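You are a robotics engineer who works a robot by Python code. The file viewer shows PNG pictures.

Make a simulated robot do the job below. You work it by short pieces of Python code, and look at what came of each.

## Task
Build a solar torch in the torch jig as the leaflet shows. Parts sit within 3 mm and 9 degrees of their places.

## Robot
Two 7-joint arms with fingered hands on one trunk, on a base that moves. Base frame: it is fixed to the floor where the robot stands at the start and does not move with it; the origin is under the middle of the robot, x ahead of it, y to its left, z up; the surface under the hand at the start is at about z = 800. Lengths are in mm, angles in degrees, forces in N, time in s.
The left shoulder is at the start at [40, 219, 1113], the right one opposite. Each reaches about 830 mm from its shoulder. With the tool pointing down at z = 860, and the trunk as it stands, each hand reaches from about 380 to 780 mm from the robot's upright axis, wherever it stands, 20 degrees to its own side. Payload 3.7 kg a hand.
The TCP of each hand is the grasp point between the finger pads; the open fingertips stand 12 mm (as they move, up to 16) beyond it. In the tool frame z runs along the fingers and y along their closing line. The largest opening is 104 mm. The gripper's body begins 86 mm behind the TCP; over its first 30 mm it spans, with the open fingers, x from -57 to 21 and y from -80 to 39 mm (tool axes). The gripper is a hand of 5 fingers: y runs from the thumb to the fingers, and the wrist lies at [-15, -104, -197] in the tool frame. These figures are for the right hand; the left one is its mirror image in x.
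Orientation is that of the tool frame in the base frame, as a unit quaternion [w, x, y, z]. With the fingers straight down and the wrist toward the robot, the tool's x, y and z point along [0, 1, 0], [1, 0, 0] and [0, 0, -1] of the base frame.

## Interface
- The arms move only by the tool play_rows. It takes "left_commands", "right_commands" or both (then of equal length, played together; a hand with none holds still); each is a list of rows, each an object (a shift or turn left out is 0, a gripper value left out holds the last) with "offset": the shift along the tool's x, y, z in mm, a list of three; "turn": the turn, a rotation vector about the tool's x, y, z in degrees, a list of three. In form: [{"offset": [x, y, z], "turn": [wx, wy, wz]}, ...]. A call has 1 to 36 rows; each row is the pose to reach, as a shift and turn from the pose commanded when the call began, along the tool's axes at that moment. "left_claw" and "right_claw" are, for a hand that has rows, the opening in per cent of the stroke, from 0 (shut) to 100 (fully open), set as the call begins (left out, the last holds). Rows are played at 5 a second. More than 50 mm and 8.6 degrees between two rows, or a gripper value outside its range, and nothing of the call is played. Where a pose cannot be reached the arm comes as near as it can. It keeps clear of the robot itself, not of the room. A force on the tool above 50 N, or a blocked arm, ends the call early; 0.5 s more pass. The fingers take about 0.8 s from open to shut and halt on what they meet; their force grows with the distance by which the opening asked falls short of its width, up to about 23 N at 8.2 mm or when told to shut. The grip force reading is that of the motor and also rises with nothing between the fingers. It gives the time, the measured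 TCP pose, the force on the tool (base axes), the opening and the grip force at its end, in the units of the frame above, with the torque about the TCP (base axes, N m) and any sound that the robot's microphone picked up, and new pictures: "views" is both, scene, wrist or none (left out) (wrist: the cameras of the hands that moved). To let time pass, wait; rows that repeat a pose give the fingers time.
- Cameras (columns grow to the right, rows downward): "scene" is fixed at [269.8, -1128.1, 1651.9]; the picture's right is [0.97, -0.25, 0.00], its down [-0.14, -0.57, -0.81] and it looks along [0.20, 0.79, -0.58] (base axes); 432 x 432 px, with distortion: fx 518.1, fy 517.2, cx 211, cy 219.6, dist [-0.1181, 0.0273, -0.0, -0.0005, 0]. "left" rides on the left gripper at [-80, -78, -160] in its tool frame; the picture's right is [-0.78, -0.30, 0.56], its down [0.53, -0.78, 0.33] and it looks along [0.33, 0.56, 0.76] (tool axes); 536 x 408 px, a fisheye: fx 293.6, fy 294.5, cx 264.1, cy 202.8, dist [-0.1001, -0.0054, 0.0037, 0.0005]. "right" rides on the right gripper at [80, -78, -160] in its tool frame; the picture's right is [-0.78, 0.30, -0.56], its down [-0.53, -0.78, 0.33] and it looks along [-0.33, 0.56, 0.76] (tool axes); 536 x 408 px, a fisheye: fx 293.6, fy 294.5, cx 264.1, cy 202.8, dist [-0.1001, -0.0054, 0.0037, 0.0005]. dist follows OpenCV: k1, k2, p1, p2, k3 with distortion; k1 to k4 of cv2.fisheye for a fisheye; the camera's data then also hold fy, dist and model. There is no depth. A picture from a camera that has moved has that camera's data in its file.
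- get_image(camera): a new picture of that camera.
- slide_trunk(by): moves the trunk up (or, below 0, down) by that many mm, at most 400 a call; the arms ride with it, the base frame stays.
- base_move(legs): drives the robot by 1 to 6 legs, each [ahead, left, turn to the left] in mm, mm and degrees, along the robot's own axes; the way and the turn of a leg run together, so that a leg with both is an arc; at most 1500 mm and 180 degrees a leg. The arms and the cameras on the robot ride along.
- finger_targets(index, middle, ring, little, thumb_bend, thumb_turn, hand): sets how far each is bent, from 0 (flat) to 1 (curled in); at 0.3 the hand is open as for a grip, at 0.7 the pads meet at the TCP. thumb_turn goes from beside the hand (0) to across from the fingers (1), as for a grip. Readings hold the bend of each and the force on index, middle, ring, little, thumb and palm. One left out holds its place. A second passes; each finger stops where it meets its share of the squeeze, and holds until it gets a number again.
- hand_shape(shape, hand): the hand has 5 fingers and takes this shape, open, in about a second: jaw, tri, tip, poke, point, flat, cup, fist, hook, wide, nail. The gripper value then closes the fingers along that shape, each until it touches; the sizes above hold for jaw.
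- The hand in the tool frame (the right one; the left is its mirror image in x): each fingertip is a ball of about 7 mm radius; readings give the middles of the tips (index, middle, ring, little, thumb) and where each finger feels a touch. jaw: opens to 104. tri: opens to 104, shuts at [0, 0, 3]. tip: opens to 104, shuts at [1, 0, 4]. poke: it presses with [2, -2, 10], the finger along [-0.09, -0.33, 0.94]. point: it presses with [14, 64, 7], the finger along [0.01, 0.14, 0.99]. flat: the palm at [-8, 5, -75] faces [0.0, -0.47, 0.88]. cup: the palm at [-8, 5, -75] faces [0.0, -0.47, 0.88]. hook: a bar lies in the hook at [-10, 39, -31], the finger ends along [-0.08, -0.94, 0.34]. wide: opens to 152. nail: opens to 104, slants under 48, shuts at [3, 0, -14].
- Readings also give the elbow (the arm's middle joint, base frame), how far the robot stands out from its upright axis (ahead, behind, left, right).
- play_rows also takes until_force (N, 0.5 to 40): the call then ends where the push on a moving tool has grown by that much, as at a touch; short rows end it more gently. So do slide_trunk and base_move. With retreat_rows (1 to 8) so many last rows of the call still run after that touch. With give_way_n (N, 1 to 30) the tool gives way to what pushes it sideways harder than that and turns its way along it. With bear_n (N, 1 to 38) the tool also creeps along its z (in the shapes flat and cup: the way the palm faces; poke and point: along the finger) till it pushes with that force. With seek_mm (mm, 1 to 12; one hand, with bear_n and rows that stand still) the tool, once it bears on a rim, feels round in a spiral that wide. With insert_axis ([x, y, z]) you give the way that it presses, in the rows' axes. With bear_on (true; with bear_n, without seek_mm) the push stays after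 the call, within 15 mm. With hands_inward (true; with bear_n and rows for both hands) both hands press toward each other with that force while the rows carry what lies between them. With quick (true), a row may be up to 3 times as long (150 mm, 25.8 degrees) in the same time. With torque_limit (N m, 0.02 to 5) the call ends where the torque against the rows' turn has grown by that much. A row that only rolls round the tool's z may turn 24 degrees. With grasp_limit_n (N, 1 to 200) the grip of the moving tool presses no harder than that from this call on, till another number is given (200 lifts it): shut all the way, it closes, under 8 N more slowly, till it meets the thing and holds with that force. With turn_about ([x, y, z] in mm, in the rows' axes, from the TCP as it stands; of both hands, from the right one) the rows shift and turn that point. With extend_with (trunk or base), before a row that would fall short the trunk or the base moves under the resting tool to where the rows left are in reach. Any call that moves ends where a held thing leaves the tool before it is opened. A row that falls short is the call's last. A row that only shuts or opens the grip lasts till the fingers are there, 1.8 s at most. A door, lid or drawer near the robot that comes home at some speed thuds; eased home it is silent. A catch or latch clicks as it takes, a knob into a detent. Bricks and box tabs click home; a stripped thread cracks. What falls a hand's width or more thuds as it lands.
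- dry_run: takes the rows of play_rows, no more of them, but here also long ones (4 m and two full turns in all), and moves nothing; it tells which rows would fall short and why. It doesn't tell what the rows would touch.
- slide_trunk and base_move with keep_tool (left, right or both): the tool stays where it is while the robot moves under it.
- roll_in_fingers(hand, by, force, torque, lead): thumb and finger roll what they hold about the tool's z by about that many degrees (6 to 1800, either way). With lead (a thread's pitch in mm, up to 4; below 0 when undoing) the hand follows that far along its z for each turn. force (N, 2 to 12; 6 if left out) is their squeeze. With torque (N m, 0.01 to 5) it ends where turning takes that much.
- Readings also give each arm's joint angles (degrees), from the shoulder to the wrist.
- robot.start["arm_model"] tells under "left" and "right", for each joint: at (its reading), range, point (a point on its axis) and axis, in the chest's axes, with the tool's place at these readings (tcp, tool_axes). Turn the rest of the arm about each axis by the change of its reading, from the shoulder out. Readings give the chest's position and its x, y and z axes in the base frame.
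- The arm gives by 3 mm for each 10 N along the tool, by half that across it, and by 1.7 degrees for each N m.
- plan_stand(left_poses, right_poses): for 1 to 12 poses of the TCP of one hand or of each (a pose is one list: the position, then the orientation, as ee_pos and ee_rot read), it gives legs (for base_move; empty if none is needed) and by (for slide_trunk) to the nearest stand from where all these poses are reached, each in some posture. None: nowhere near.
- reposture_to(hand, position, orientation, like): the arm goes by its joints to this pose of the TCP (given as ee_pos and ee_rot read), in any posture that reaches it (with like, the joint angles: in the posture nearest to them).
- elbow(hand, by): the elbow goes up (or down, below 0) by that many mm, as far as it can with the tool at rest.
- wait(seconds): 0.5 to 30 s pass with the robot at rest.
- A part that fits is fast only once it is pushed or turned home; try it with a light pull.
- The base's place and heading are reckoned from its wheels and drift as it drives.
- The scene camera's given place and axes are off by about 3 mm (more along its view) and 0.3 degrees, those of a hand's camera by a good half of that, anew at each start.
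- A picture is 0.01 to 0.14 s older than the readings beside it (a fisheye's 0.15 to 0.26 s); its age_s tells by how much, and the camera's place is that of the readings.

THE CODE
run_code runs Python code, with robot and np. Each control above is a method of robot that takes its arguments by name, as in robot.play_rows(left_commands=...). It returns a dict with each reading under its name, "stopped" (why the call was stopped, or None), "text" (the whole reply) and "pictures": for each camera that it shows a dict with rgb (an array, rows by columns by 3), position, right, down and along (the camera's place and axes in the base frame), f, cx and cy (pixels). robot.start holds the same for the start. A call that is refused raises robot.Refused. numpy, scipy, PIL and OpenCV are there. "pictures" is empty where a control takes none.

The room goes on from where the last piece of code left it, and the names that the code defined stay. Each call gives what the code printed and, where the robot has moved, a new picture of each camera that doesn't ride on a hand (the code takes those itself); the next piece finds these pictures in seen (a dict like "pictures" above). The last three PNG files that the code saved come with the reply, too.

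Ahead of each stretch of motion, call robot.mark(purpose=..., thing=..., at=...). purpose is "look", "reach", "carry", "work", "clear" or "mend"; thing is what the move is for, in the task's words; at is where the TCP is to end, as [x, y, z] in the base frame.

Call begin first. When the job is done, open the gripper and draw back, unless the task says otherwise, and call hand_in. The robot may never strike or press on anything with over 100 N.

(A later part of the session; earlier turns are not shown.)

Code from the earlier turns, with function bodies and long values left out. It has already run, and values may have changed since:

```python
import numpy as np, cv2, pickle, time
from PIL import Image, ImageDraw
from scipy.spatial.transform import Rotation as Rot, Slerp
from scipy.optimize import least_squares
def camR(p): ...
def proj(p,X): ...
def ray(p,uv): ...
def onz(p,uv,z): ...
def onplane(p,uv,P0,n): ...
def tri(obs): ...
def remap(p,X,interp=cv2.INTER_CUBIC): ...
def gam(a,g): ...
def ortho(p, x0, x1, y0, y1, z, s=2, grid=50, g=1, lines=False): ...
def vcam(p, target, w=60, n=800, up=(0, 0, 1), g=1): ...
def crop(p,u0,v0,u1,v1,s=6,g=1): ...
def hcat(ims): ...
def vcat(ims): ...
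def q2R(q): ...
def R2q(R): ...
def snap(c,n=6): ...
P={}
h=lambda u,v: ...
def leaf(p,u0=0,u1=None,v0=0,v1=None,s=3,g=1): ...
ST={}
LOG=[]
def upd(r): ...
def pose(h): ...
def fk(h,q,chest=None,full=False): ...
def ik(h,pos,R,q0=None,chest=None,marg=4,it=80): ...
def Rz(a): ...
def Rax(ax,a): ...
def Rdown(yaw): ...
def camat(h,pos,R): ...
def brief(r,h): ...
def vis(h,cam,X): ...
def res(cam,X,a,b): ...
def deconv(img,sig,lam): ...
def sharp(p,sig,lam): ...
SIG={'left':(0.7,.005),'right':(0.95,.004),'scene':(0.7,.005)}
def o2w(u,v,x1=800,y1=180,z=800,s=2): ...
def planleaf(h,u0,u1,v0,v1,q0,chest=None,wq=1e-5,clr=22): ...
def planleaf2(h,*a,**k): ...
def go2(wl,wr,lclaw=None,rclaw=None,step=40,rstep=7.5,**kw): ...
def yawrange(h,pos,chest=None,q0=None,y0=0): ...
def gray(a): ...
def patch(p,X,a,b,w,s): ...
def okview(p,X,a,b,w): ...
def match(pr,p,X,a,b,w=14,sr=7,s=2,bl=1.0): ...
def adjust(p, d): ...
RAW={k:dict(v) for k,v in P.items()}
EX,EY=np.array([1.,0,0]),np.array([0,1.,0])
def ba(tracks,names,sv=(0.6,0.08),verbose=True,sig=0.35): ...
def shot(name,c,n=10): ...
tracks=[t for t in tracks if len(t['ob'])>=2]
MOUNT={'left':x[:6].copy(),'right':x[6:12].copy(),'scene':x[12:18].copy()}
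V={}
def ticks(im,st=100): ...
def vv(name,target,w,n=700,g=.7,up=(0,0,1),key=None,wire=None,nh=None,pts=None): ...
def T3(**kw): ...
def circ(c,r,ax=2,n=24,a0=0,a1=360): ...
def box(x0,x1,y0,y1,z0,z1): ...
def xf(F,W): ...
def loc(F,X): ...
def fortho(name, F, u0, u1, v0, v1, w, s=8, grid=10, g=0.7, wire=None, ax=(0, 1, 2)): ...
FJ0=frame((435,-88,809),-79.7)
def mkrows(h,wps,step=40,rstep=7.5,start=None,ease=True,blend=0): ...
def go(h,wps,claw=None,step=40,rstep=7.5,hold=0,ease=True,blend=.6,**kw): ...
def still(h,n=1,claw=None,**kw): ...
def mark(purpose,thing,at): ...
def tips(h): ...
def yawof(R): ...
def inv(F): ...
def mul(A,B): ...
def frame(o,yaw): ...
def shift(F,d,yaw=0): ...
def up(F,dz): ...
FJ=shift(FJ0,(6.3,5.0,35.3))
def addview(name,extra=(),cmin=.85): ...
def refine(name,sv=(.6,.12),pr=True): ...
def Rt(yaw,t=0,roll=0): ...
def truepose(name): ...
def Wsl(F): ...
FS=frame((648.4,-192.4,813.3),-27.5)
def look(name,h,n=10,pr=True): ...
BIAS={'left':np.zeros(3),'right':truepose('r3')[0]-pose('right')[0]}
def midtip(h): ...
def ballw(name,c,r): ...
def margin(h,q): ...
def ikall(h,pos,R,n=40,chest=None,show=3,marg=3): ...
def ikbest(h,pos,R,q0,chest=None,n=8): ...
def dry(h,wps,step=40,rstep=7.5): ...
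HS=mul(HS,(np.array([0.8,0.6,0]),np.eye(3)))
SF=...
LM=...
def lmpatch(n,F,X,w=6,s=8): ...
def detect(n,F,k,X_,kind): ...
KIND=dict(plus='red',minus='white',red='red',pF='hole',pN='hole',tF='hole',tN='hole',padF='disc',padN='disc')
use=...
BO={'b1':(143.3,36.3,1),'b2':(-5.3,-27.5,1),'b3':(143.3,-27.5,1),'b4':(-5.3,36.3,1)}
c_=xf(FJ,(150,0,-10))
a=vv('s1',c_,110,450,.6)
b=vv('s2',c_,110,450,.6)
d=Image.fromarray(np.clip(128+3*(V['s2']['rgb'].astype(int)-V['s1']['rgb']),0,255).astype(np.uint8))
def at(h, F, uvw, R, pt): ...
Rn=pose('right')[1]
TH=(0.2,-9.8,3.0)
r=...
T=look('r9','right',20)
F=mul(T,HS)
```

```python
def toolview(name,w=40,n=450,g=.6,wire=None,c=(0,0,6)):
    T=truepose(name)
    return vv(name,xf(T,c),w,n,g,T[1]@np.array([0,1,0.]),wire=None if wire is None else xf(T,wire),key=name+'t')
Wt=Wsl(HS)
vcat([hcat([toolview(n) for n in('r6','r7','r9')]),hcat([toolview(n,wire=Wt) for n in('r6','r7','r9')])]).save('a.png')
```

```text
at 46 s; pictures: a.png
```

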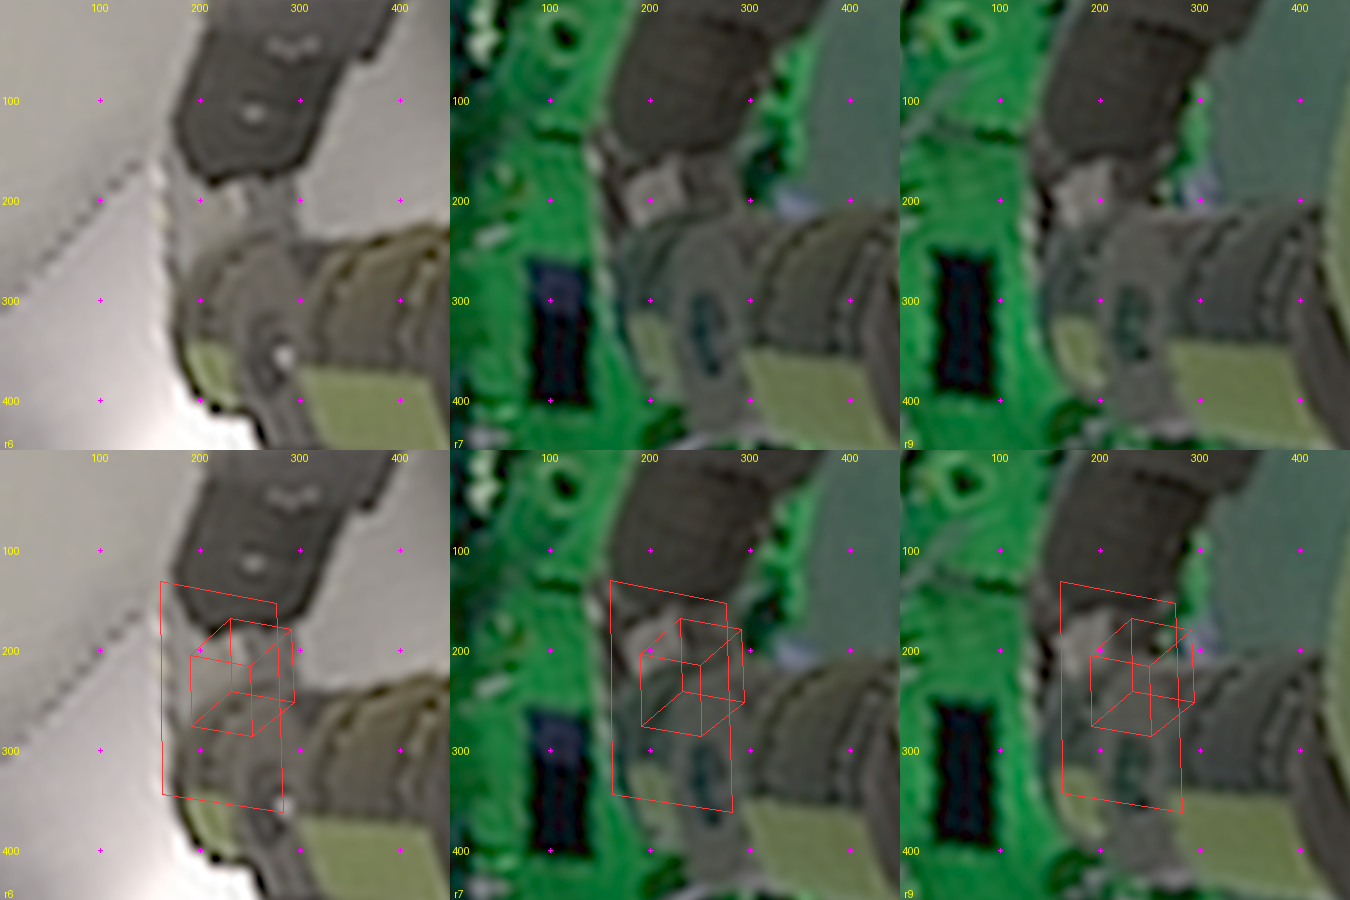

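```python
for n in['right0','r1','r2','r2b','r3','r4','r5','r6','r7','r8','r9']:
    st=RAW[n]['st']; t_,R_=np.array(st['right_ee_pos']),q2R(st['right_ee_rot']); c=RAW[n]
    print(n,R_.T@(c['position']-t_),proj(c,t_),st['right_fingertips'][0],st['right_fingertips'][4])
hcat([ticks(crop(P[n],232,238,272,288,8,.6)) for n in('r6','r7','r8','r9')]).save('a.png')
```

```text
right0 [  80.8   -79.75 -160.38] [259.37 255.34] [5.9, 57.3, 2.8] [-0.1, -58.7, 1.8]
r1 [  82.25  -78.55 -160.43] [260.45 257.23] [5.9, 57.3, 2.8] [-0.1, -58.7, 1.8]
r2 [  81.38  -78.45 -160.1 ] [260.11 256.7 ] [5.9, 57.3, 2.8] [-0.1, -58.7, 1.8]
r2b [  81.35  -78.03 -161.4 ] [258.79 257.5 ] [5.9, 57.3, 2.8] [-0.1, -58.7, 1.8]
r3 [  80.8   -77.76 -158.86] [260.36 256.31] [-0.5, 13.4, 3.9] [0.0, -17.1, 2.1]
r4 [  81.24  -78.06 -160.47] [259.39 257.4 ] [-0.5, 13.4, 3.9] [-0.6, -16.3, 3.6]
r5 [  80.05  -76.95 -160.75] [257.   258.07] [1.5, 9.3, 2.9] [-0.5, -9.4, 1.9]
r6 [  80.3   -78.41 -162.16] [256.87 256.26] [0.4, 8.8, 4.0] [0.3, -10.1, 3.3]
r7 [  81.26  -76.65 -161.32] [257.97 259.06] [0.4, 8.8, 4.0] [-0.8, -9.4, 2.3]
r8 [  80.92  -78.96 -160.36] [259.33 256.42] [0.6, 10.3, 4.2] [0.7, -9.2, 3.5]
r9 [  82.23  -77.09 -159.6 ] [260.24 259.25] [0.6, 10.3, 4.2] [0.2, -8.9, 2.1]
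at 46 s; pictures: a.png
```

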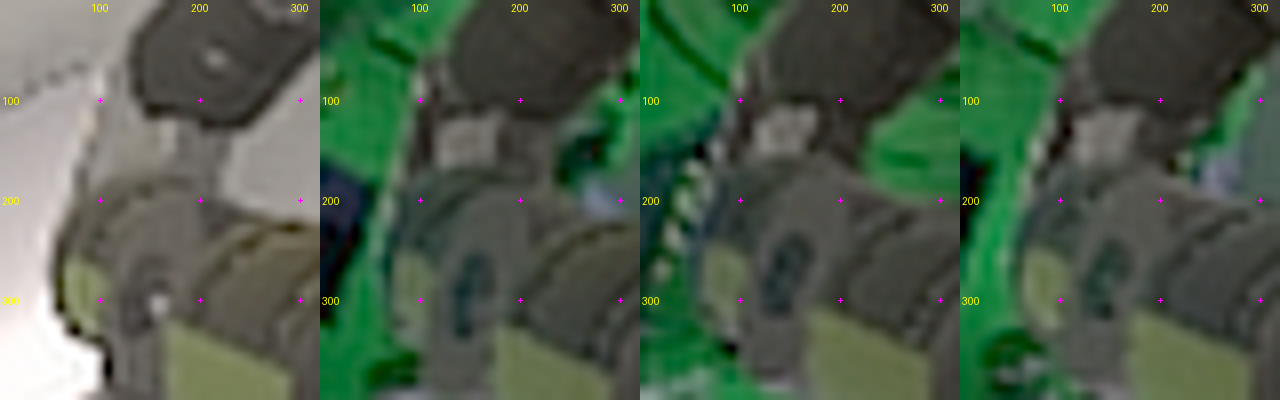

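```python
Fc=lambda c:(np.array(c['position'],float),camR(c).T)
def orth(R): return Rot.from_matrix(R).as_matrix()
HE={}
for hnd in('left','right'):
    L_=[mul(inv((np.array(v['st'][hnd+'_ee_pos'],float),q2R(v['st'][hnd+'_ee_rot']))),Fc(adjust(v,MOUNT[hnd]))) for v in RAW.values() if v['cam']==hnd]
    HE[hnd]=(np.mean([l[0] for l in L_],0),Rot.from_matrix([l[1] for l in L_]).mean().as_matrix()); print(hnd,len(L_),HE[hnd][0],np.std([l[0] for l in L_],0))
lib7=r'''
def truepose(name):
    p=P[name]; c=Fc(p); return mul((c[0],orth(c[1])),inv(HE[p['cam']]))
def setcam(p,F):
    q=dict(p); q['position']=F[0]; q['right'],q['down'],q['along']=F[1].T; return q
def avgF(A,B,w=.5):
    return (A[0]*(1-w)+B[0]*w, Rot.from_matrix([A[1],B[1]]).mean([1-w,w]).as_matrix())
def shot(name,c,n=10):
    p=snap(c,n); p['st']=dict(ST); p['cam']=c; p['rgb']=deconv(p['rgbf'],*SIG[c]); RAW[name]=p
    pickle.dump(p,open('P_'+name+'.pkl','wb')); q=adjust(p,MOUNT[c])
    if c!='scene':
        F=Fc(q); F=(F[0],orth(F[1])); T=avgF(mul(F,inv(HE[c])),pose(c)); q=setcam(q,mul(T,HE[c]))
    P[name]=q; BASE[name]=q; return q
def refine(name,sv=(.7,.15),pr=True):
    ob=[(t['X'],o[1]) for t in tracks for o in t['ob'] if o[0]==name]+XOB.get(name,[])
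    base=BASE.get(name) or adjust(RAW[name],MOUNT[RAW[name]['cam']])
    if not ob: return
    Xs=np.array([o[0] for o in ob]); U=np.array([o[1] for o in ob]); h=base['cam']
    T0=mul((base['position'],orth(camR(base).T)),inv(HE[h]))
    cam=lambda d:setcam(base,mul(mul(T0,(d[:3],Rot.from_rotvec(d[3:],degrees=True).as_matrix())),HE[h]))
    f=lambda d:np.r_[((proj(cam(d),Xs)-U)/.5).ravel(),d[:3]/sv[0],d[3:]/sv[1]]
    o=least_squares(f,np.zeros(6),loss='soft_l1'); e0=np.median(np.linalg.norm(proj(base,Xs)-U,axis=1))
    P[name]=cam(o.x)
    if pr: print(name,len(ob),'before %.2f after %.2f'%(e0,np.median(np.linalg.norm(proj(P[name],Xs)-U,axis=1))),o.x)
def bolts(name):
    out=[]
    for k,X_ in BO.items():
        if not okview(P[name],xf(FJ0,X_),EX,EY,6): continue
        a=lmpatch(name,FJ0,X_,9,8).astype(float); c=(np.arange(a.shape[0])-72)/8; U,Vv=np.meshgrid(c,-c); o=np.zeros(2)
        W=cv2.GaussianBlur(a[...,0],(0,0),1.5)
        for it in range(4):
            rr=np.hypot(U-o[0],Vv-o[1]); ring=(rr>5.2)&(rr<6.5); lo=np.median(W[ring]); hi=np.percentile(W[rr<3.3],25)
            ww=np.clip((W-lo)/max(hi-lo,1)-.3,0,.4)*(rr<5.6)
            if ww.sum()<1: break
            o=np.array([(ww*U).sum(),(ww*Vv).sum()])/ww.sum()
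        area=ww.sum()/.4/64; blue=np.mean((a[...,2]>a[...,1])[ring])
        if hi>lo*1.3 and 40<area<75 and blue>.85 and np.hypot(*o)<3.5: out.append((xf(FJ0,X_),proj(P[name],xf(FJ0,np.array(X_)+[*o,0]))))
    XOB[name]=out*2; return len(out)
def look(name,h,n=10,pr=True):
    shot(name,h,n); k=addview(name); nb=bolts(name); refine(name,pr=pr)
    T=truepose(name); BIAS[h]=T[0]-pose(h)[0]; EST[h]=T
    if pr: print('  true',T[0],'bias',BIAS[h],'yaw %.1f'%yawof(T[1]),'bolts',nb)
    return T
def go(h,wps,claw=None,step=40,rstep=7.5,hold=0,ease=True,blend=.6,**kw):
    rows=mkrows(h,wps,step,rstep,start=EST[h],ease=ease,blend=blend); rows+= [rows[-1]]*hold
    a={h+'_commands':rows}
    if claw is not None: a[h+'_claw']=claw
    r=upd(robot.play_rows(**a,**kw)); brief(r,h); LOG.append((h,wps,r['text']))
    if r['stopped'] or 'bear_n' in kw or 'give_way_n' in kw: EST[h]=pose(h)
    else: EST[h]=avgF((np.array(wps[-1][0],float),wps[-1][1]),pose(h),.4)
    return r
def still(h,n=1,claw=None,**kw):
    a={h+'_commands':[{'offset':[0,0,0]}]*n}
    if claw is not None: a[h+'_claw']=claw
    r=upd(robot.play_rows(**a,**kw)); brief(r,h); print('   tips',r[h+'_fingertips'][0],r[h+'_fingertips'][4],'touch',r.get(h+'_touch'),'meanF',r.get(h+'_mean force'))
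    if r['stopped'] or 'bear_n' in kw or 'give_way_n' in kw: EST[h]=pose(h)
    return r
def dry(h,wps,step=40,rstep=7.5):
    rows=mkrows(h,wps,step,rstep,start=EST[h],blend=.6)
    r=robot.dry_run(**{h+'_commands':rows}); print(len(rows),'rows:',r['text']); return r
def shellfit(name,keys,F=None,yaw=True):
    F=FW if F is None else F; keys=keys.split()
    for it in range(2):
        O=np.array([detect(name,F,k,LM[k],KIND[k]) for k in keys]); L_=np.array([LM[k] for k in keys],float)
        f=lambda d:np.r_[(O-d[:2]-np.radians(d[2])*np.c_[-L_[:,1],L_[:,0]-70]).ravel()/.25,d[2]/(.4 if yaw else .001)]
        d=least_squares(f,np.zeros(3),loss='soft_l1').x
        F=shift(shift(F,(70+d[0],d[1],0),d[2]),(-70,0,0))
    print(name,'shell at',loc(FJ,xf(F,(70,0,0)))-[70,0,0],'yaw %.2f'%(yawof(F[1])-yawof(FJ[1])),{k:np.round(o,1).tolist() for k,o in zip(keys,O)})
    return F
def toolview(name,w=40,n=450,g=.6,wire=None,c=(0,0,6)):
    T=truepose(name)
    return vv(name,xf(T,c),w,n,g,T[1]@np.array([0,1,0.]),wire=None if wire is None else xf(T,wire),key=name+'t')
'''
open('lib7.py','w').write(lib7); exec(lib7)
BASE={};XOB={};EST={}
LM.update(plus=(62.9,0,-13.8),minus=(37.1,0,-13.8),red=(78.4,0,-13.8),pF=(117.4,11,13),pN=(117.4,-11,13),tF=(8.2,11,13),tN=(8.2,-11,13),padF=(90,11,-3),padN=(108,-11,-3))
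FW=shift(FJ,(-1,-1.2,-1.1))
for n,ks,du in[('l7','plus minus pF pN tF padF padN',1),('l10','plus minus pF pN tF padF',1),('r7','plus minus pF tF tN',3.3),('r8','plus minus',-1),('r9','plus minus pF tF tN',0)]:
    print(bolts(n)); refine(n); F=shellfit(n,ks,shift(FW,(du,0,0)))
FW=F; EST['right']=truepose('r9'); EST['left']=truepose('l11')
HS=mul(inv(truepose('r5')),FS); print(HS[0])
HS=(np.array([0.3,0.5,10.2]),HS[1])
vcat([hcat([toolview(n) for n in('r6','r7','r9')]),hcat([toolview(n,wire=Wsl(HS)) for n in('r6','r7','r9')])]).save('a.png')
```

```text
left 12 [ -81.07  -78.27 -160.47] [0.76 0.44 0.49]
right 11 [  80.33  -77.6  -160.22] [0.65 0.88 0.85]
1
l7 52 before 0.43 after 0.10 [ 0.21 -0.7   0.33 -0.03 -0.   -0.04]
l7 shell at [-0.36 -1.3  -1.1 ] yaw 0.11 {'plus': [0.1, 0.1], 'minus': [0.0, 0.1], 'pF': [0.0, -0.0], 'pN': [0.0, -0.1], 'tF': [-0.4, -0.0], 'padF': [0.0, 0.1], 'padN': [0.2, -0.0]}
1
l10 5 before 0.76 after 0.30 [ 0.21 -0.54  0.58 -0.03  0.   -0.03]
l10 shell at [-0.4  -1.28 -1.1 ] yaw 0.17 {'plus': [0.1, 0.2], 'minus': [0.1, 0.1], 'pF': [0.0, -0.1], 'pN': [0.0, -0.0], 'tF': [-0.2, -0.1], 'padF': [0.0, -0.0]}
1
r7 4 before 1.89 after 0.38 [-0.17  1.5  -0.36 -0.07  0.02 -0.01]
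r7 shell at [ 2.28 -0.79 -1.1 ] yaw -0.77 {'plus': [0.5, -0.1], 'minus': [0.2, -0.2], 'pF': [0.0, -0.0], 'tF': [-0.6, -0.0], 'tN': [-0.8, 0.2]}
0
r8 1 before 1.56 after 0.41 [-0.17  0.65 -0.58 -0.08  0.02  0.06]
r8 shell at [-2.19 -0.91 -1.1 ] yaw -0.09 {'plus': [0.1, -0.0], 'minus': [-0.1, 0.0]}
1
r9 4 before 1.82 after 0.37 [-0.42  1.24 -0.84 -0.1   0.02  0.01]
r9 shell at [-1.   -0.93 -1.1 ] yaw -0.17 {'plus': [0.6, -0.1], 'minus': [0.3, -0.2], 'pF': [0.1, -0.0], 'tF': [-0.5, -0.0], 'tN': [-0.8, 0.1]}
[-0.89 -2.49  9.83]
at 46 s; pictures: a.png
```

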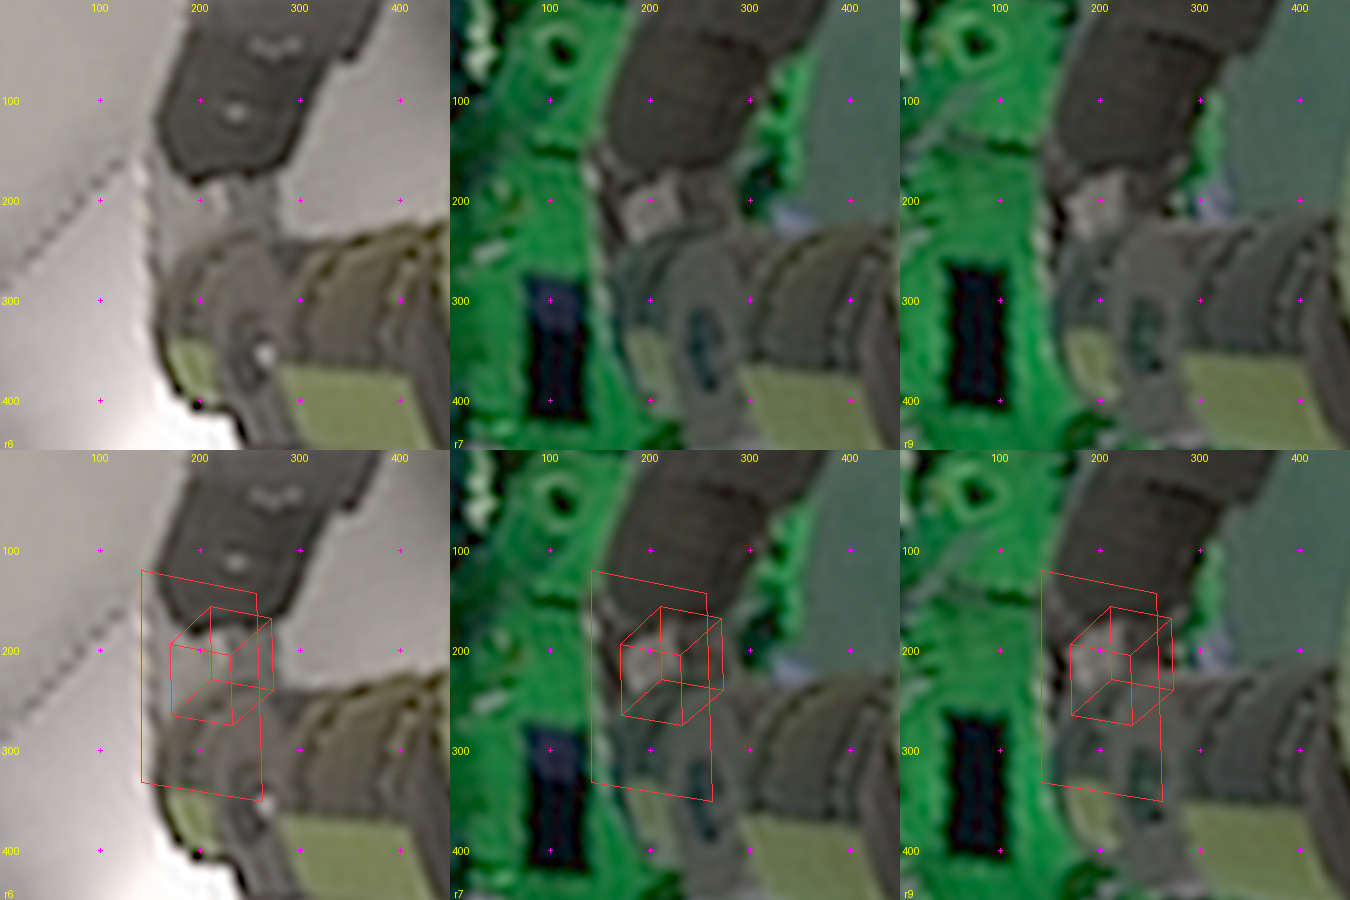

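```python
LM.update(tF=(7.7,11,13),tN=(7.7,-11,13),plus=(63.1,0,-13.8))
HS=(np.array([0.3,-0.5,10.0]),HS[1])
def place(F,Hh): return mul(F,inv(Hh))
tgt=place(shift(FW,(99.5,0,-12.4)),HS); print(tgt[0],EST['right'][0])
r=go('right',[(tgt[0]+[0,0,24],tgt[1],4),(tgt[0]+[0,0,15],tgt[1],5)],hold=1,blend=.3)
T=look('r10','right',10); FW=shellfit('r10','plus minus tF tN')
F=mul(T,HS); print('slider in shell',loc(FW,F[0]))
hcat([vv('r10',F[0],60,700,.6,(1,0,0),wire=Wsl(F)+[(w,(255,255,0)) for w in xf(FW,box(91.5,107.5,-4,4,-13.9,-13.9))]),vv('r10',F[0],60,700,.6,(1,0,0))]).save('b.png')
```

```text
[ 457.33 -190.61  840.81] [ 456.52 -189.33  868.11]
[47.4] stop=None pos=[457.6, -187.5, 855.6] F=[-0.1, 0.6, 0.2] T=[0.02, 0.0, 0.0] gap=4.2 gf=4.7 ff=[4.1, 0.1, 0.0, 0.1, 4.1, 0.1]
    right joints allow a turn about the tool's z of: [220.0, -120.0]
r10 3 before 3.55 after 0.44 [-0.61  2.77 -0.04 -0.02 -0.01 -0.03]
  true [ 456.89 -190.53  855.6 ] bias [-0.71 -3.03 -0.  ] yaw -80.2 bolts 1
r10 shell at [-1.1  -0.88 -1.1 ] yaw -0.46 {'plus': [0.2, 0.0], 'minus': [0.1, -0.2], 'tF': [-0.1, -0.0], 'tN': [-0.1, 0.1]}
slider in shell [99.44 -0.36  2.39]
at 47 s; pictures: scene, b.png
```

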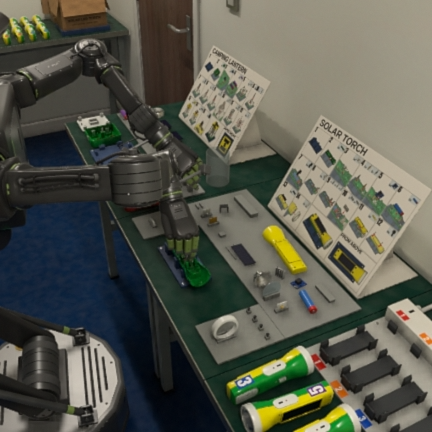

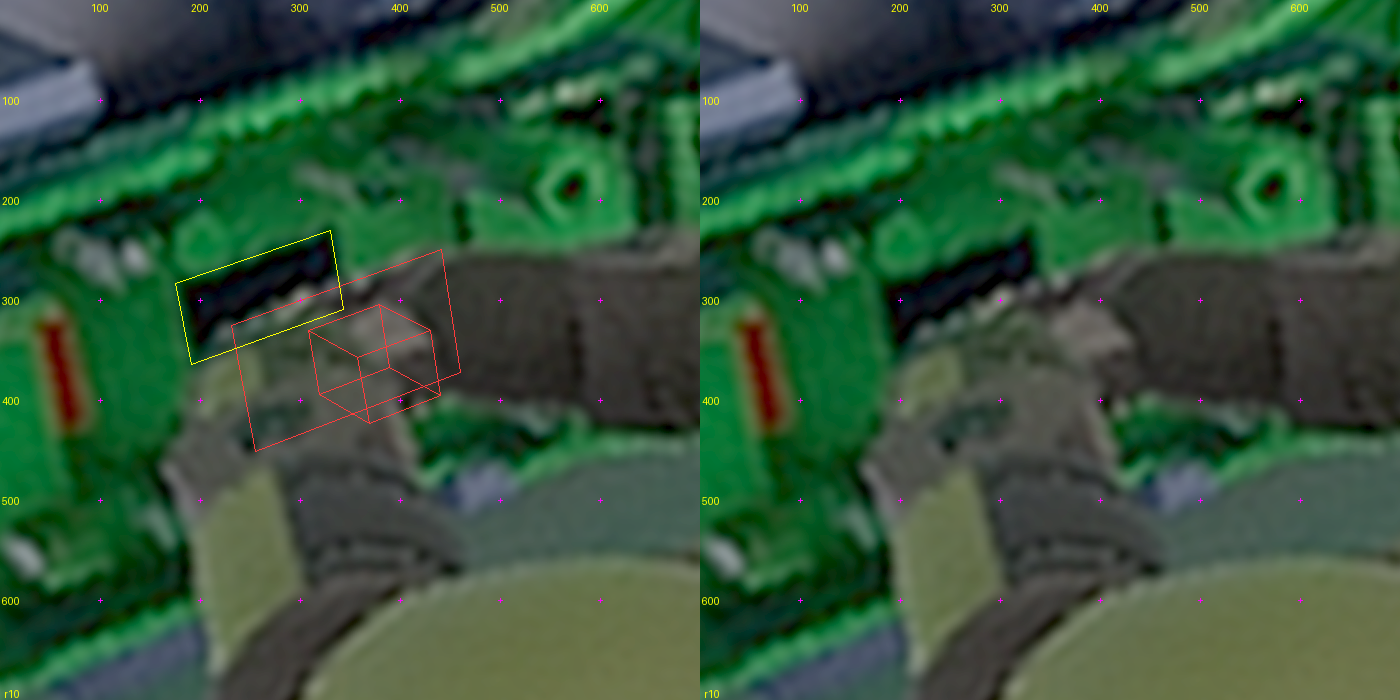

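```python
s=open('lib7.py').read().replace("pose(h),.4)","pose(h),.12)").replace("T=avgF(mul(F,inv(HE[c])),pose(c));","T=avgF(avgF(mul(F,inv(HE[c])),pose(c)),EST[c],.45);")
open('lib7.py','w').write(s); exec(s)
tgt=place(shift(FW,(99.5,0,-12.4)),HS)
r=go('right',[(tgt[0]+[0,0,12],tgt[1],3),(tgt[0]+[0,0,-1],tgt[1],2.6)],ease=False,blend=0,until_force=1.8)
print(r['right_fingertips'][0],r['right_fingertips'][4],r.get('right_touch'))
T=look('r11','right',10); FW=shellfit('r11','plus minus tF')
F=mul(T,HS); print('slider in shell',loc(FW,F[0]))
hcat([vv('r11',F[0],60,700,.6,(1,0,0),wire=Wsl(F)+[(w,(255,255,0)) for w in xf(FW,box(91.5,107.5,-4,4,-13.9,-13.9))]),vv('r11',F[0],60,700,.6,(1,0,0))]).save('b.png')
```

```text
[49.2] stop=stopped in row 6 (right hand): the force on the tool changed by as much as was asked; the commanded pose now lies on the row's line, as far along as the tool got pos=[457.2, -187.4, 843.6] F=[-0.1, 0.3, 0.0] T=[-0.04, -0.02, 0.01] gap=4.2 gf=5.1 ff=[4.2, 0.0, 0.0, 0.1, 4.4, 0.1]
    right joints allow a turn about the tool's z of: [220.0, -120.0] | stopped in row 6 (right hand): the force on the tool changed by as much as was asked; the commanded pose now lies on the row's line, as far along as the tool got
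[0.6, 10.3, 4.2] [0.2, -8.9, 2.1] [[1.1, 5.1, 4.3], None, None, None, [1.3, -3.2, 4.2]]
r11 6 before 3.02 after 1.07 [-0.78  1.86  0.08 -0.11 -0.01  0.14]
  true [ 456.39 -189.38  843.63] bias [-0.81 -1.98  0.03] yaw -80.3 bolts 2
r11 shell at [-1.35 -0.89 -1.1 ] yaw 0.92 {'plus': [0.2, 0.2], 'minus': [0.0, -0.1], 'tF': [-0.4, -0.1]}
slider in shell [98.52 -1.26 -9.58]
at 49 s; pictures: scene, b.png
```

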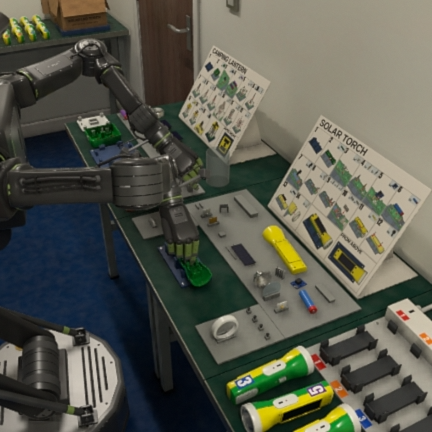

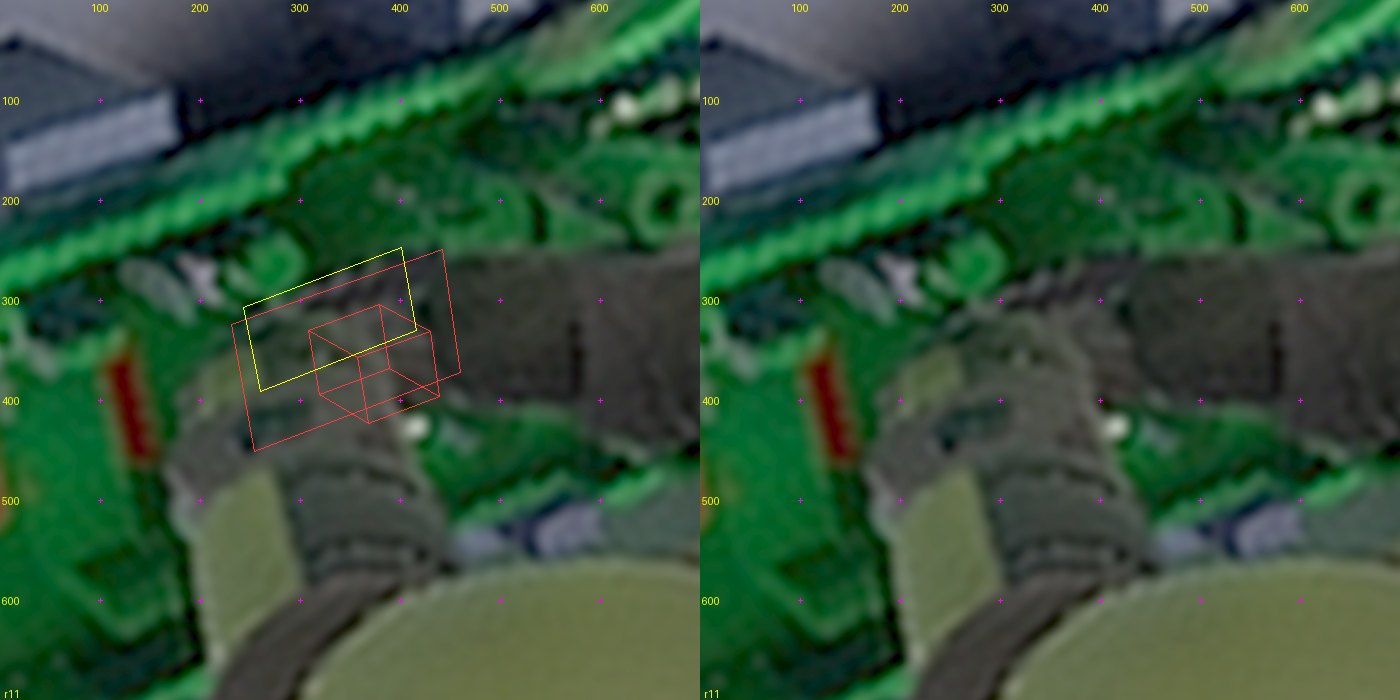

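```python
FW=shellfit('r11','plus minus tF pF padF',shift(FJ,(-1.3,-0.9,-1.1),-.2))
F=mul(T,HS); print('slider in shell',loc(FW,F[0]),'index',loc(FW,xf(T,ST['right_fingertips'][0])))
tgt=place(shift(FW,(99.2,0,-12.4)),HS)
tgt=(tgt[0],T[1]); print(tgt[0]-T[0])
```

```text
r11 shell at [-1.29 -0.69 -1.1 ] yaw 1.14 {'plus': [0.2, -0.1], 'minus': [-0.0, -0.1], 'tF': [-0.4, 0.1], 'pF': [-0.1, 0.1], 'padF': [0.4, 0.1]}
Traceback (most recent call last):
  File "code51", line 3, in <module>
    F=mul(T,HS); print('slider in shell',loc(FW,F[0]),'index',loc(FW,xf(T,ST['right_fingertips'][0])))
                                                                     ~~^^^^^^^^^^^^^^^^^^^^^^^^^^^^^
ValueError: matmul: Input operand 0 does not have enough dimensions (has 0, gufunc core with signature (n?,k),(k,m?)->(n?,m?) requires 1)
at 49 s; pictures: none, as the robot has not moved
```

```python
s=open('lib4.py').read().replace("if isinstance(W,list): return","if isinstance(W,list) and not np.isscalar(W[0]): return"); open('lib4.py','w').write(s); V_=V; exec(s); V=V_
r=go('right',[(T[0]+[0,0,-2.6],T[1])],step=1,ease=False,blend=0,until_force=2.5)
print(r['right_fingertips'][0],r['right_fingertips'][4],r.get('right_touch'))
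T=look('r12','right',10); FW=shellfit('r12','plus minus tF pF padF')
F=mul(T,HS); print('slider in shell',loc(FW,F[0]))
hcat([vv('r12',F[0],60,700,.5,(1,0,0),wire=Wsl(F)+[(w,(255,255,0)) for w in xf(FW,box(91.5,107.5,-4,4,-13.9,-13.9))]),vv('r12',F[0],60,700,.5,(1,0,0))]).save('b.png')
```

```text
[50.2] stop=None pos=[458.4, -187.6, 841.2] F=[0.9, 1.0, -0.3] T=[0.0, 0.01, 0.0] gap=4.3 gf=4.9 ff=[4.2, 0.1, 0.0, 0.1, 4.4, 0.0]
    right joints allow a turn about the tool's z of: [220.0, -120.0]
[0.6, 10.3, 4.2] [0.2, -8.9, 2.1] [[1.0, 5.7, 3.4], None, None, None, [1.2, -3.9, 3.9]]
r12 4 before 2.49 after 0.41 [ 0.12  1.82 -0.46 -0.08  0.04 -0.  ]
  true [ 457.54 -190.2   841.69] bias [-0.86 -2.6   0.49] yaw -80.2 bolts 1
r12 shell at [-0.93  0.07 -1.1 ] yaw 1.55 {'plus': [0.2, -0.3], 'minus': [0.0, -0.2], 'tF': [-0.2, 0.1], 'pF': [-0.1, 0.1], 'padF': [0.1, 0.1]}
slider in shell [ 99.09  -1.56 -11.52]
at 50 s; pictures: scene, b.png
```

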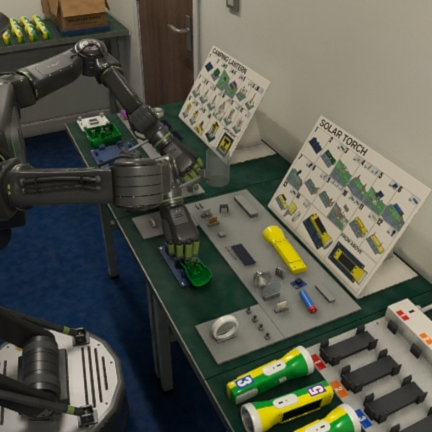

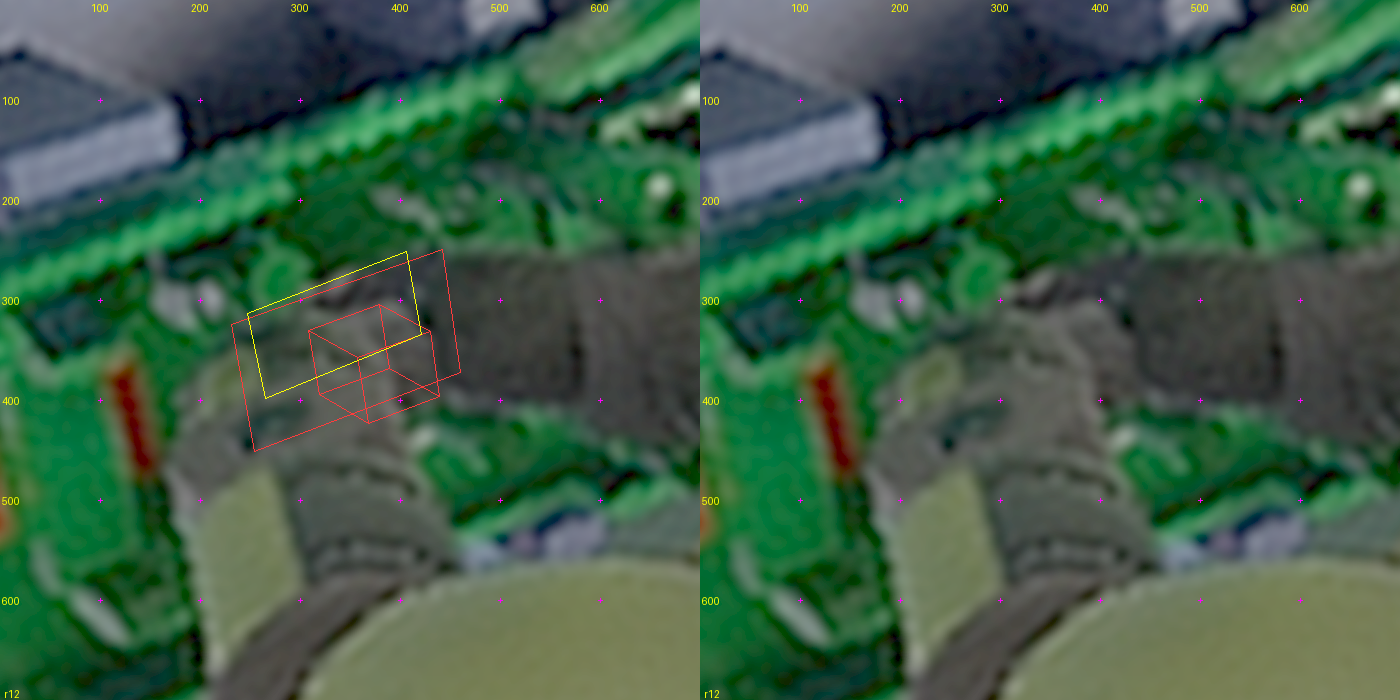

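```python
mark('clear','white switch slider',T[0]+[0,0,35])
r=still('right',2,claw=11)
p0,R0=EST['right']; dv=FW[1][:,1]
r=go('right',[(p0-0.8*dv+[0,0,3],R0,2),(p0-1.2*dv+[0,0,14],R0,5),(p0-1*dv+[0,0,36],R0,12)],hold=1,blend=.3)
T=look('r13','right',14); FW=shellfit('r13','plus minus tF tN pF')
F=shift(FW,(99.3,0,-12.4))
hcat([vv('r13',F[0],50,700,.6,(1,0,0),wire=Wsl(F)),vv('r13',F[0],50,700,.6,(1,0,0))]).save('b.png')
fortho('r13',FW,-15,175,-35,45,-3,7,g=.6).save('a.png')
```

```text
[51.5] stop=None pos=[458.3, -187.5, 841.1] F=[0.3, 0.6, 0.3] T=[0.0, -0.01, -0.03] gap=12.0 gf=0.0 ff=[0.0, 0.0, 0.0, 0.0, 0.0, 0.0]
    right joints allow a turn about the tool's z of: [220.0, -120.0]
   tips [1.0, 12.8, 3.5] [0.1, -12.5, 3.6] touch None meanF [-0.17, -0.22, 0.04]
[53.3] stop=None pos=[456.8, -190.0, 877.7] F=[-0.7, -0.5, 0.4] T=[0.02, -0.03, -0.04] gap=12.0 gf=0.0 ff=[0.0, 0.0, 0.0, 0.1, 0.1, 0.1]
    right joints allow a turn about the tool's z of: [220.0, -120.0]
r13 8 before 1.56 after 0.61 [-0.56  0.7   1.36 -0.19  0.01  0.11]
  true [ 455.82 -190.57  876.19] bias [-0.98 -0.57 -1.51] yaw -80.3 bolts 3
r13 shell at [-1.14 -0.36 -1.1 ] yaw 0.47 {'plus': [0.3, -0.0], 'minus': [0.3, -0.2], 'tF': [-0.1, -0.0], 'tN': [-0.1, 0.2], 'pF': [-0.2, -0.1]}
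at 53 s; pictures: scene, b.png, a.png
```

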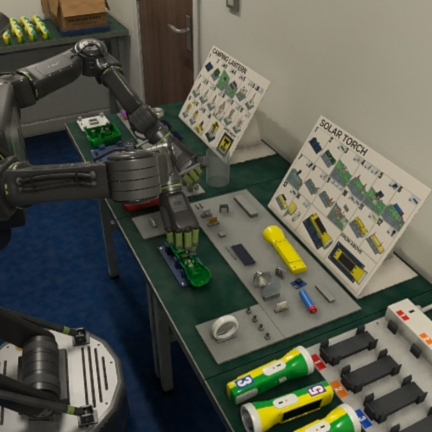

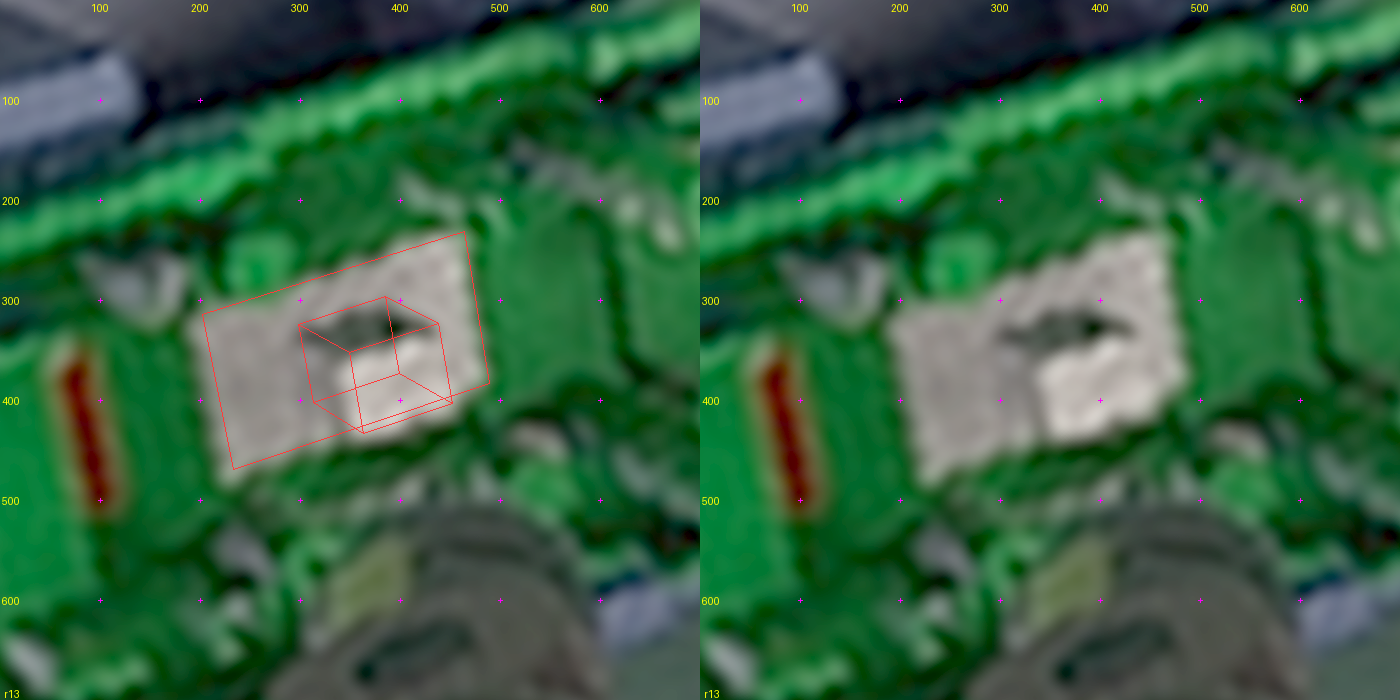

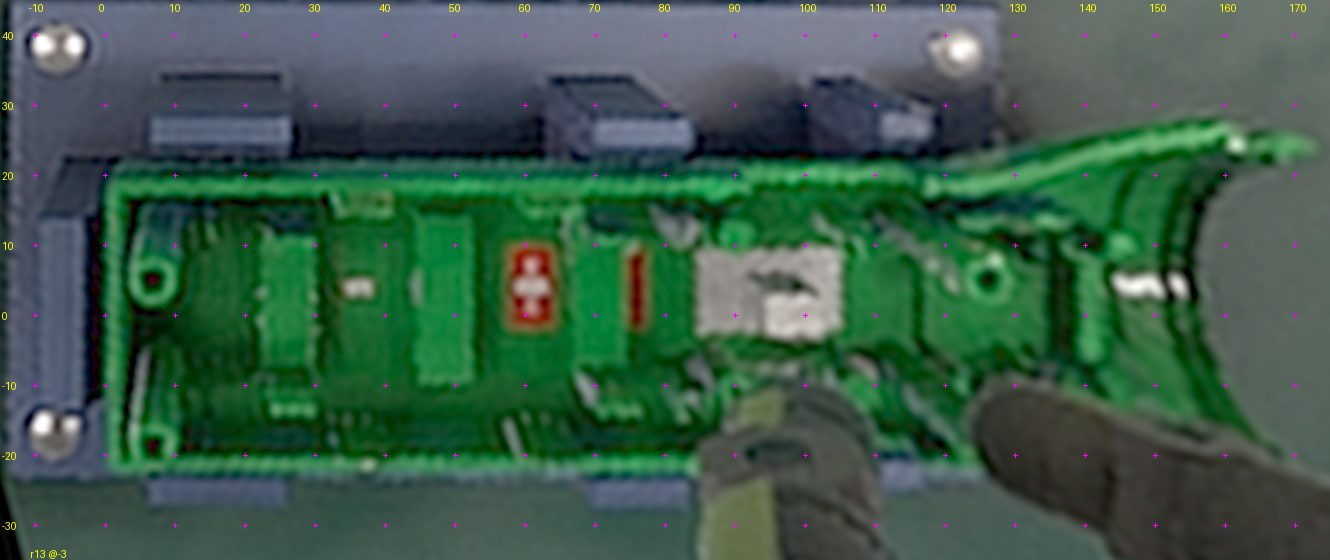

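```python
def fullfit(n,F,keys):
    # 6-dof shell pose in a view
    keys=keys.split()
    for it in range(2):
        U=np.array([proj(P[n],xf(F,np.array(LM[k])+[*detect(n,F,k,LM[k],KIND[k]),0])) for k in keys]); L_=np.array([LM[k] for k in keys],float)
        mk=lambda d:mul(mul(F,(np.array([90,0,0])+d[:3],Rot.from_rotvec(d[3:],degrees=True).as_matrix())),(np.array([-90.,0,0]),np.eye(3)))
        o=least_squares(lambda d:np.r_[((proj(P[n],xf(mk(d),L_))-U)/.3).ravel(),d[:3]/[3,3,.8],d[3:]/[.6,.5,1]],np.zeros(6),loss='soft_l1'); F=mk(o.x)
    return F
for n in['l1','l2','l3','l4','l5']: SF[n]=fullfit(n,SF[n],use[n])
SF['l7']=shellfit('l7',use['l7'],shift(FJ,(-.4,-1.3,-1.1)));SF['l10']=shellfit('l10','plus minus pF pN tF padF',SF['l7']);SF['l8']=shellfit('l8','plus minus pF pN tF padF',SF['l7'])
SF['r7']=shellfit('r7',use['r7'],shift(FJ,(2.3,-.9,-1.1)));SF['r9']=shellfit('r9',use['r7'],shift(FJ,(-1,-.9,-1.1)));SF['r8']=shellfit('r8','plus minus padF padN',shift(FJ,(-2.2,-.9,-1.1)));SF['r13']=FW
SF['r10']=shellfit('r10',use['r7'],SF['r9']);SF['r12']=shellfit('r12','plus minus tF pF padF',shift(FJ,(-1,-1.8,-1.1),1.5))
def grid(ims,nc): return vcat([hcat(ims[i:i+nc]) for i in range(0,len(ims),nc)])
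grid([fortho(n,SF[n],70,98,-21,21,-3,12,5,g=.55) for n in['l1','l2','l3','l4','l5','l10','r8','r13']],4).save('a.png')
grid([fortho(n,SF[n],0,28,-21,21,-3,12,5,g=.5) for n in['l1','l7','l8','l10','r7','r9','r10','r13']],4).save('b.png')
```

```text
l7 shell at [-0.37 -1.31 -1.1 ] yaw 0.12 {'plus': [-0.1, 0.1], 'minus': [-0.0, 0.0], 'pF': [-0.1, -0.0], 'pN': [-0.1, -0.1], 'tF': [0.1, -0.1], 'padF': [0.0, 0.1], 'padN': [0.1, -0.0]}
l10 shell at [-0.35 -1.28 -1.1 ] yaw 0.16 {'plus': [-0.1, 0.2], 'minus': [0.0, 0.1], 'pF': [0.0, -0.0], 'pN': [0.0, -0.0], 'tF': [0.1, -0.1], 'padF': [0.0, -0.0]}
l8 shell at [-0.05 -1.43 -1.1 ] yaw 0.21 {'plus': [-0.1, 0.2], 'minus': [0.0, 0.1], 'pF': [0.0, -0.0], 'pN': [0.1, -0.0], 'tF': [0.0, -0.1], 'padF': [0.0, -0.0]}
r7 shell at [ 2.4  -0.78 -1.1 ] yaw -0.71 {'plus': [0.3, -0.1], 'minus': [0.2, -0.1], 'pF': [0.0, -0.0], 'tF': [-0.1, -0.0], 'tN': [-0.2, 0.2]}
r9 shell at [-0.93 -0.89 -1.1 ] yaw -0.17 {'plus': [0.3, -0.1], 'minus': [0.2, -0.2], 'pF': [0.0, 0.1], 'tF': [-0.1, -0.0], 'tN': [-0.2, 0.1]}
r8 shell at [-2.32 -0.92 -1.1 ] yaw -0.18 {'plus': [0.0, -0.0], 'minus': [-0.0, 0.0], 'padF': [0.1, -0.0], 'padN': [-0.2, -0.0]}
r10 shell at [-1.16 -0.68 -1.1 ] yaw -0.20 {'plus': [0.3, -0.1], 'minus': [0.2, -0.2], 'pF': [-0.4, 0.1], 'tF': [0.0, -0.0], 'tN': [-0.1, 0.2]}
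r12 shell at [-0.92  0.09 -1.1 ] yaw 1.58 {'plus': [0.2, -0.3], 'minus': [0.0, -0.2], 'tF': [-0.2, 0.2], 'pF': [-0.1, 0.1], 'padF': [0.1, 0.1]}
at 53 s; pictures: a.png, b.png
```

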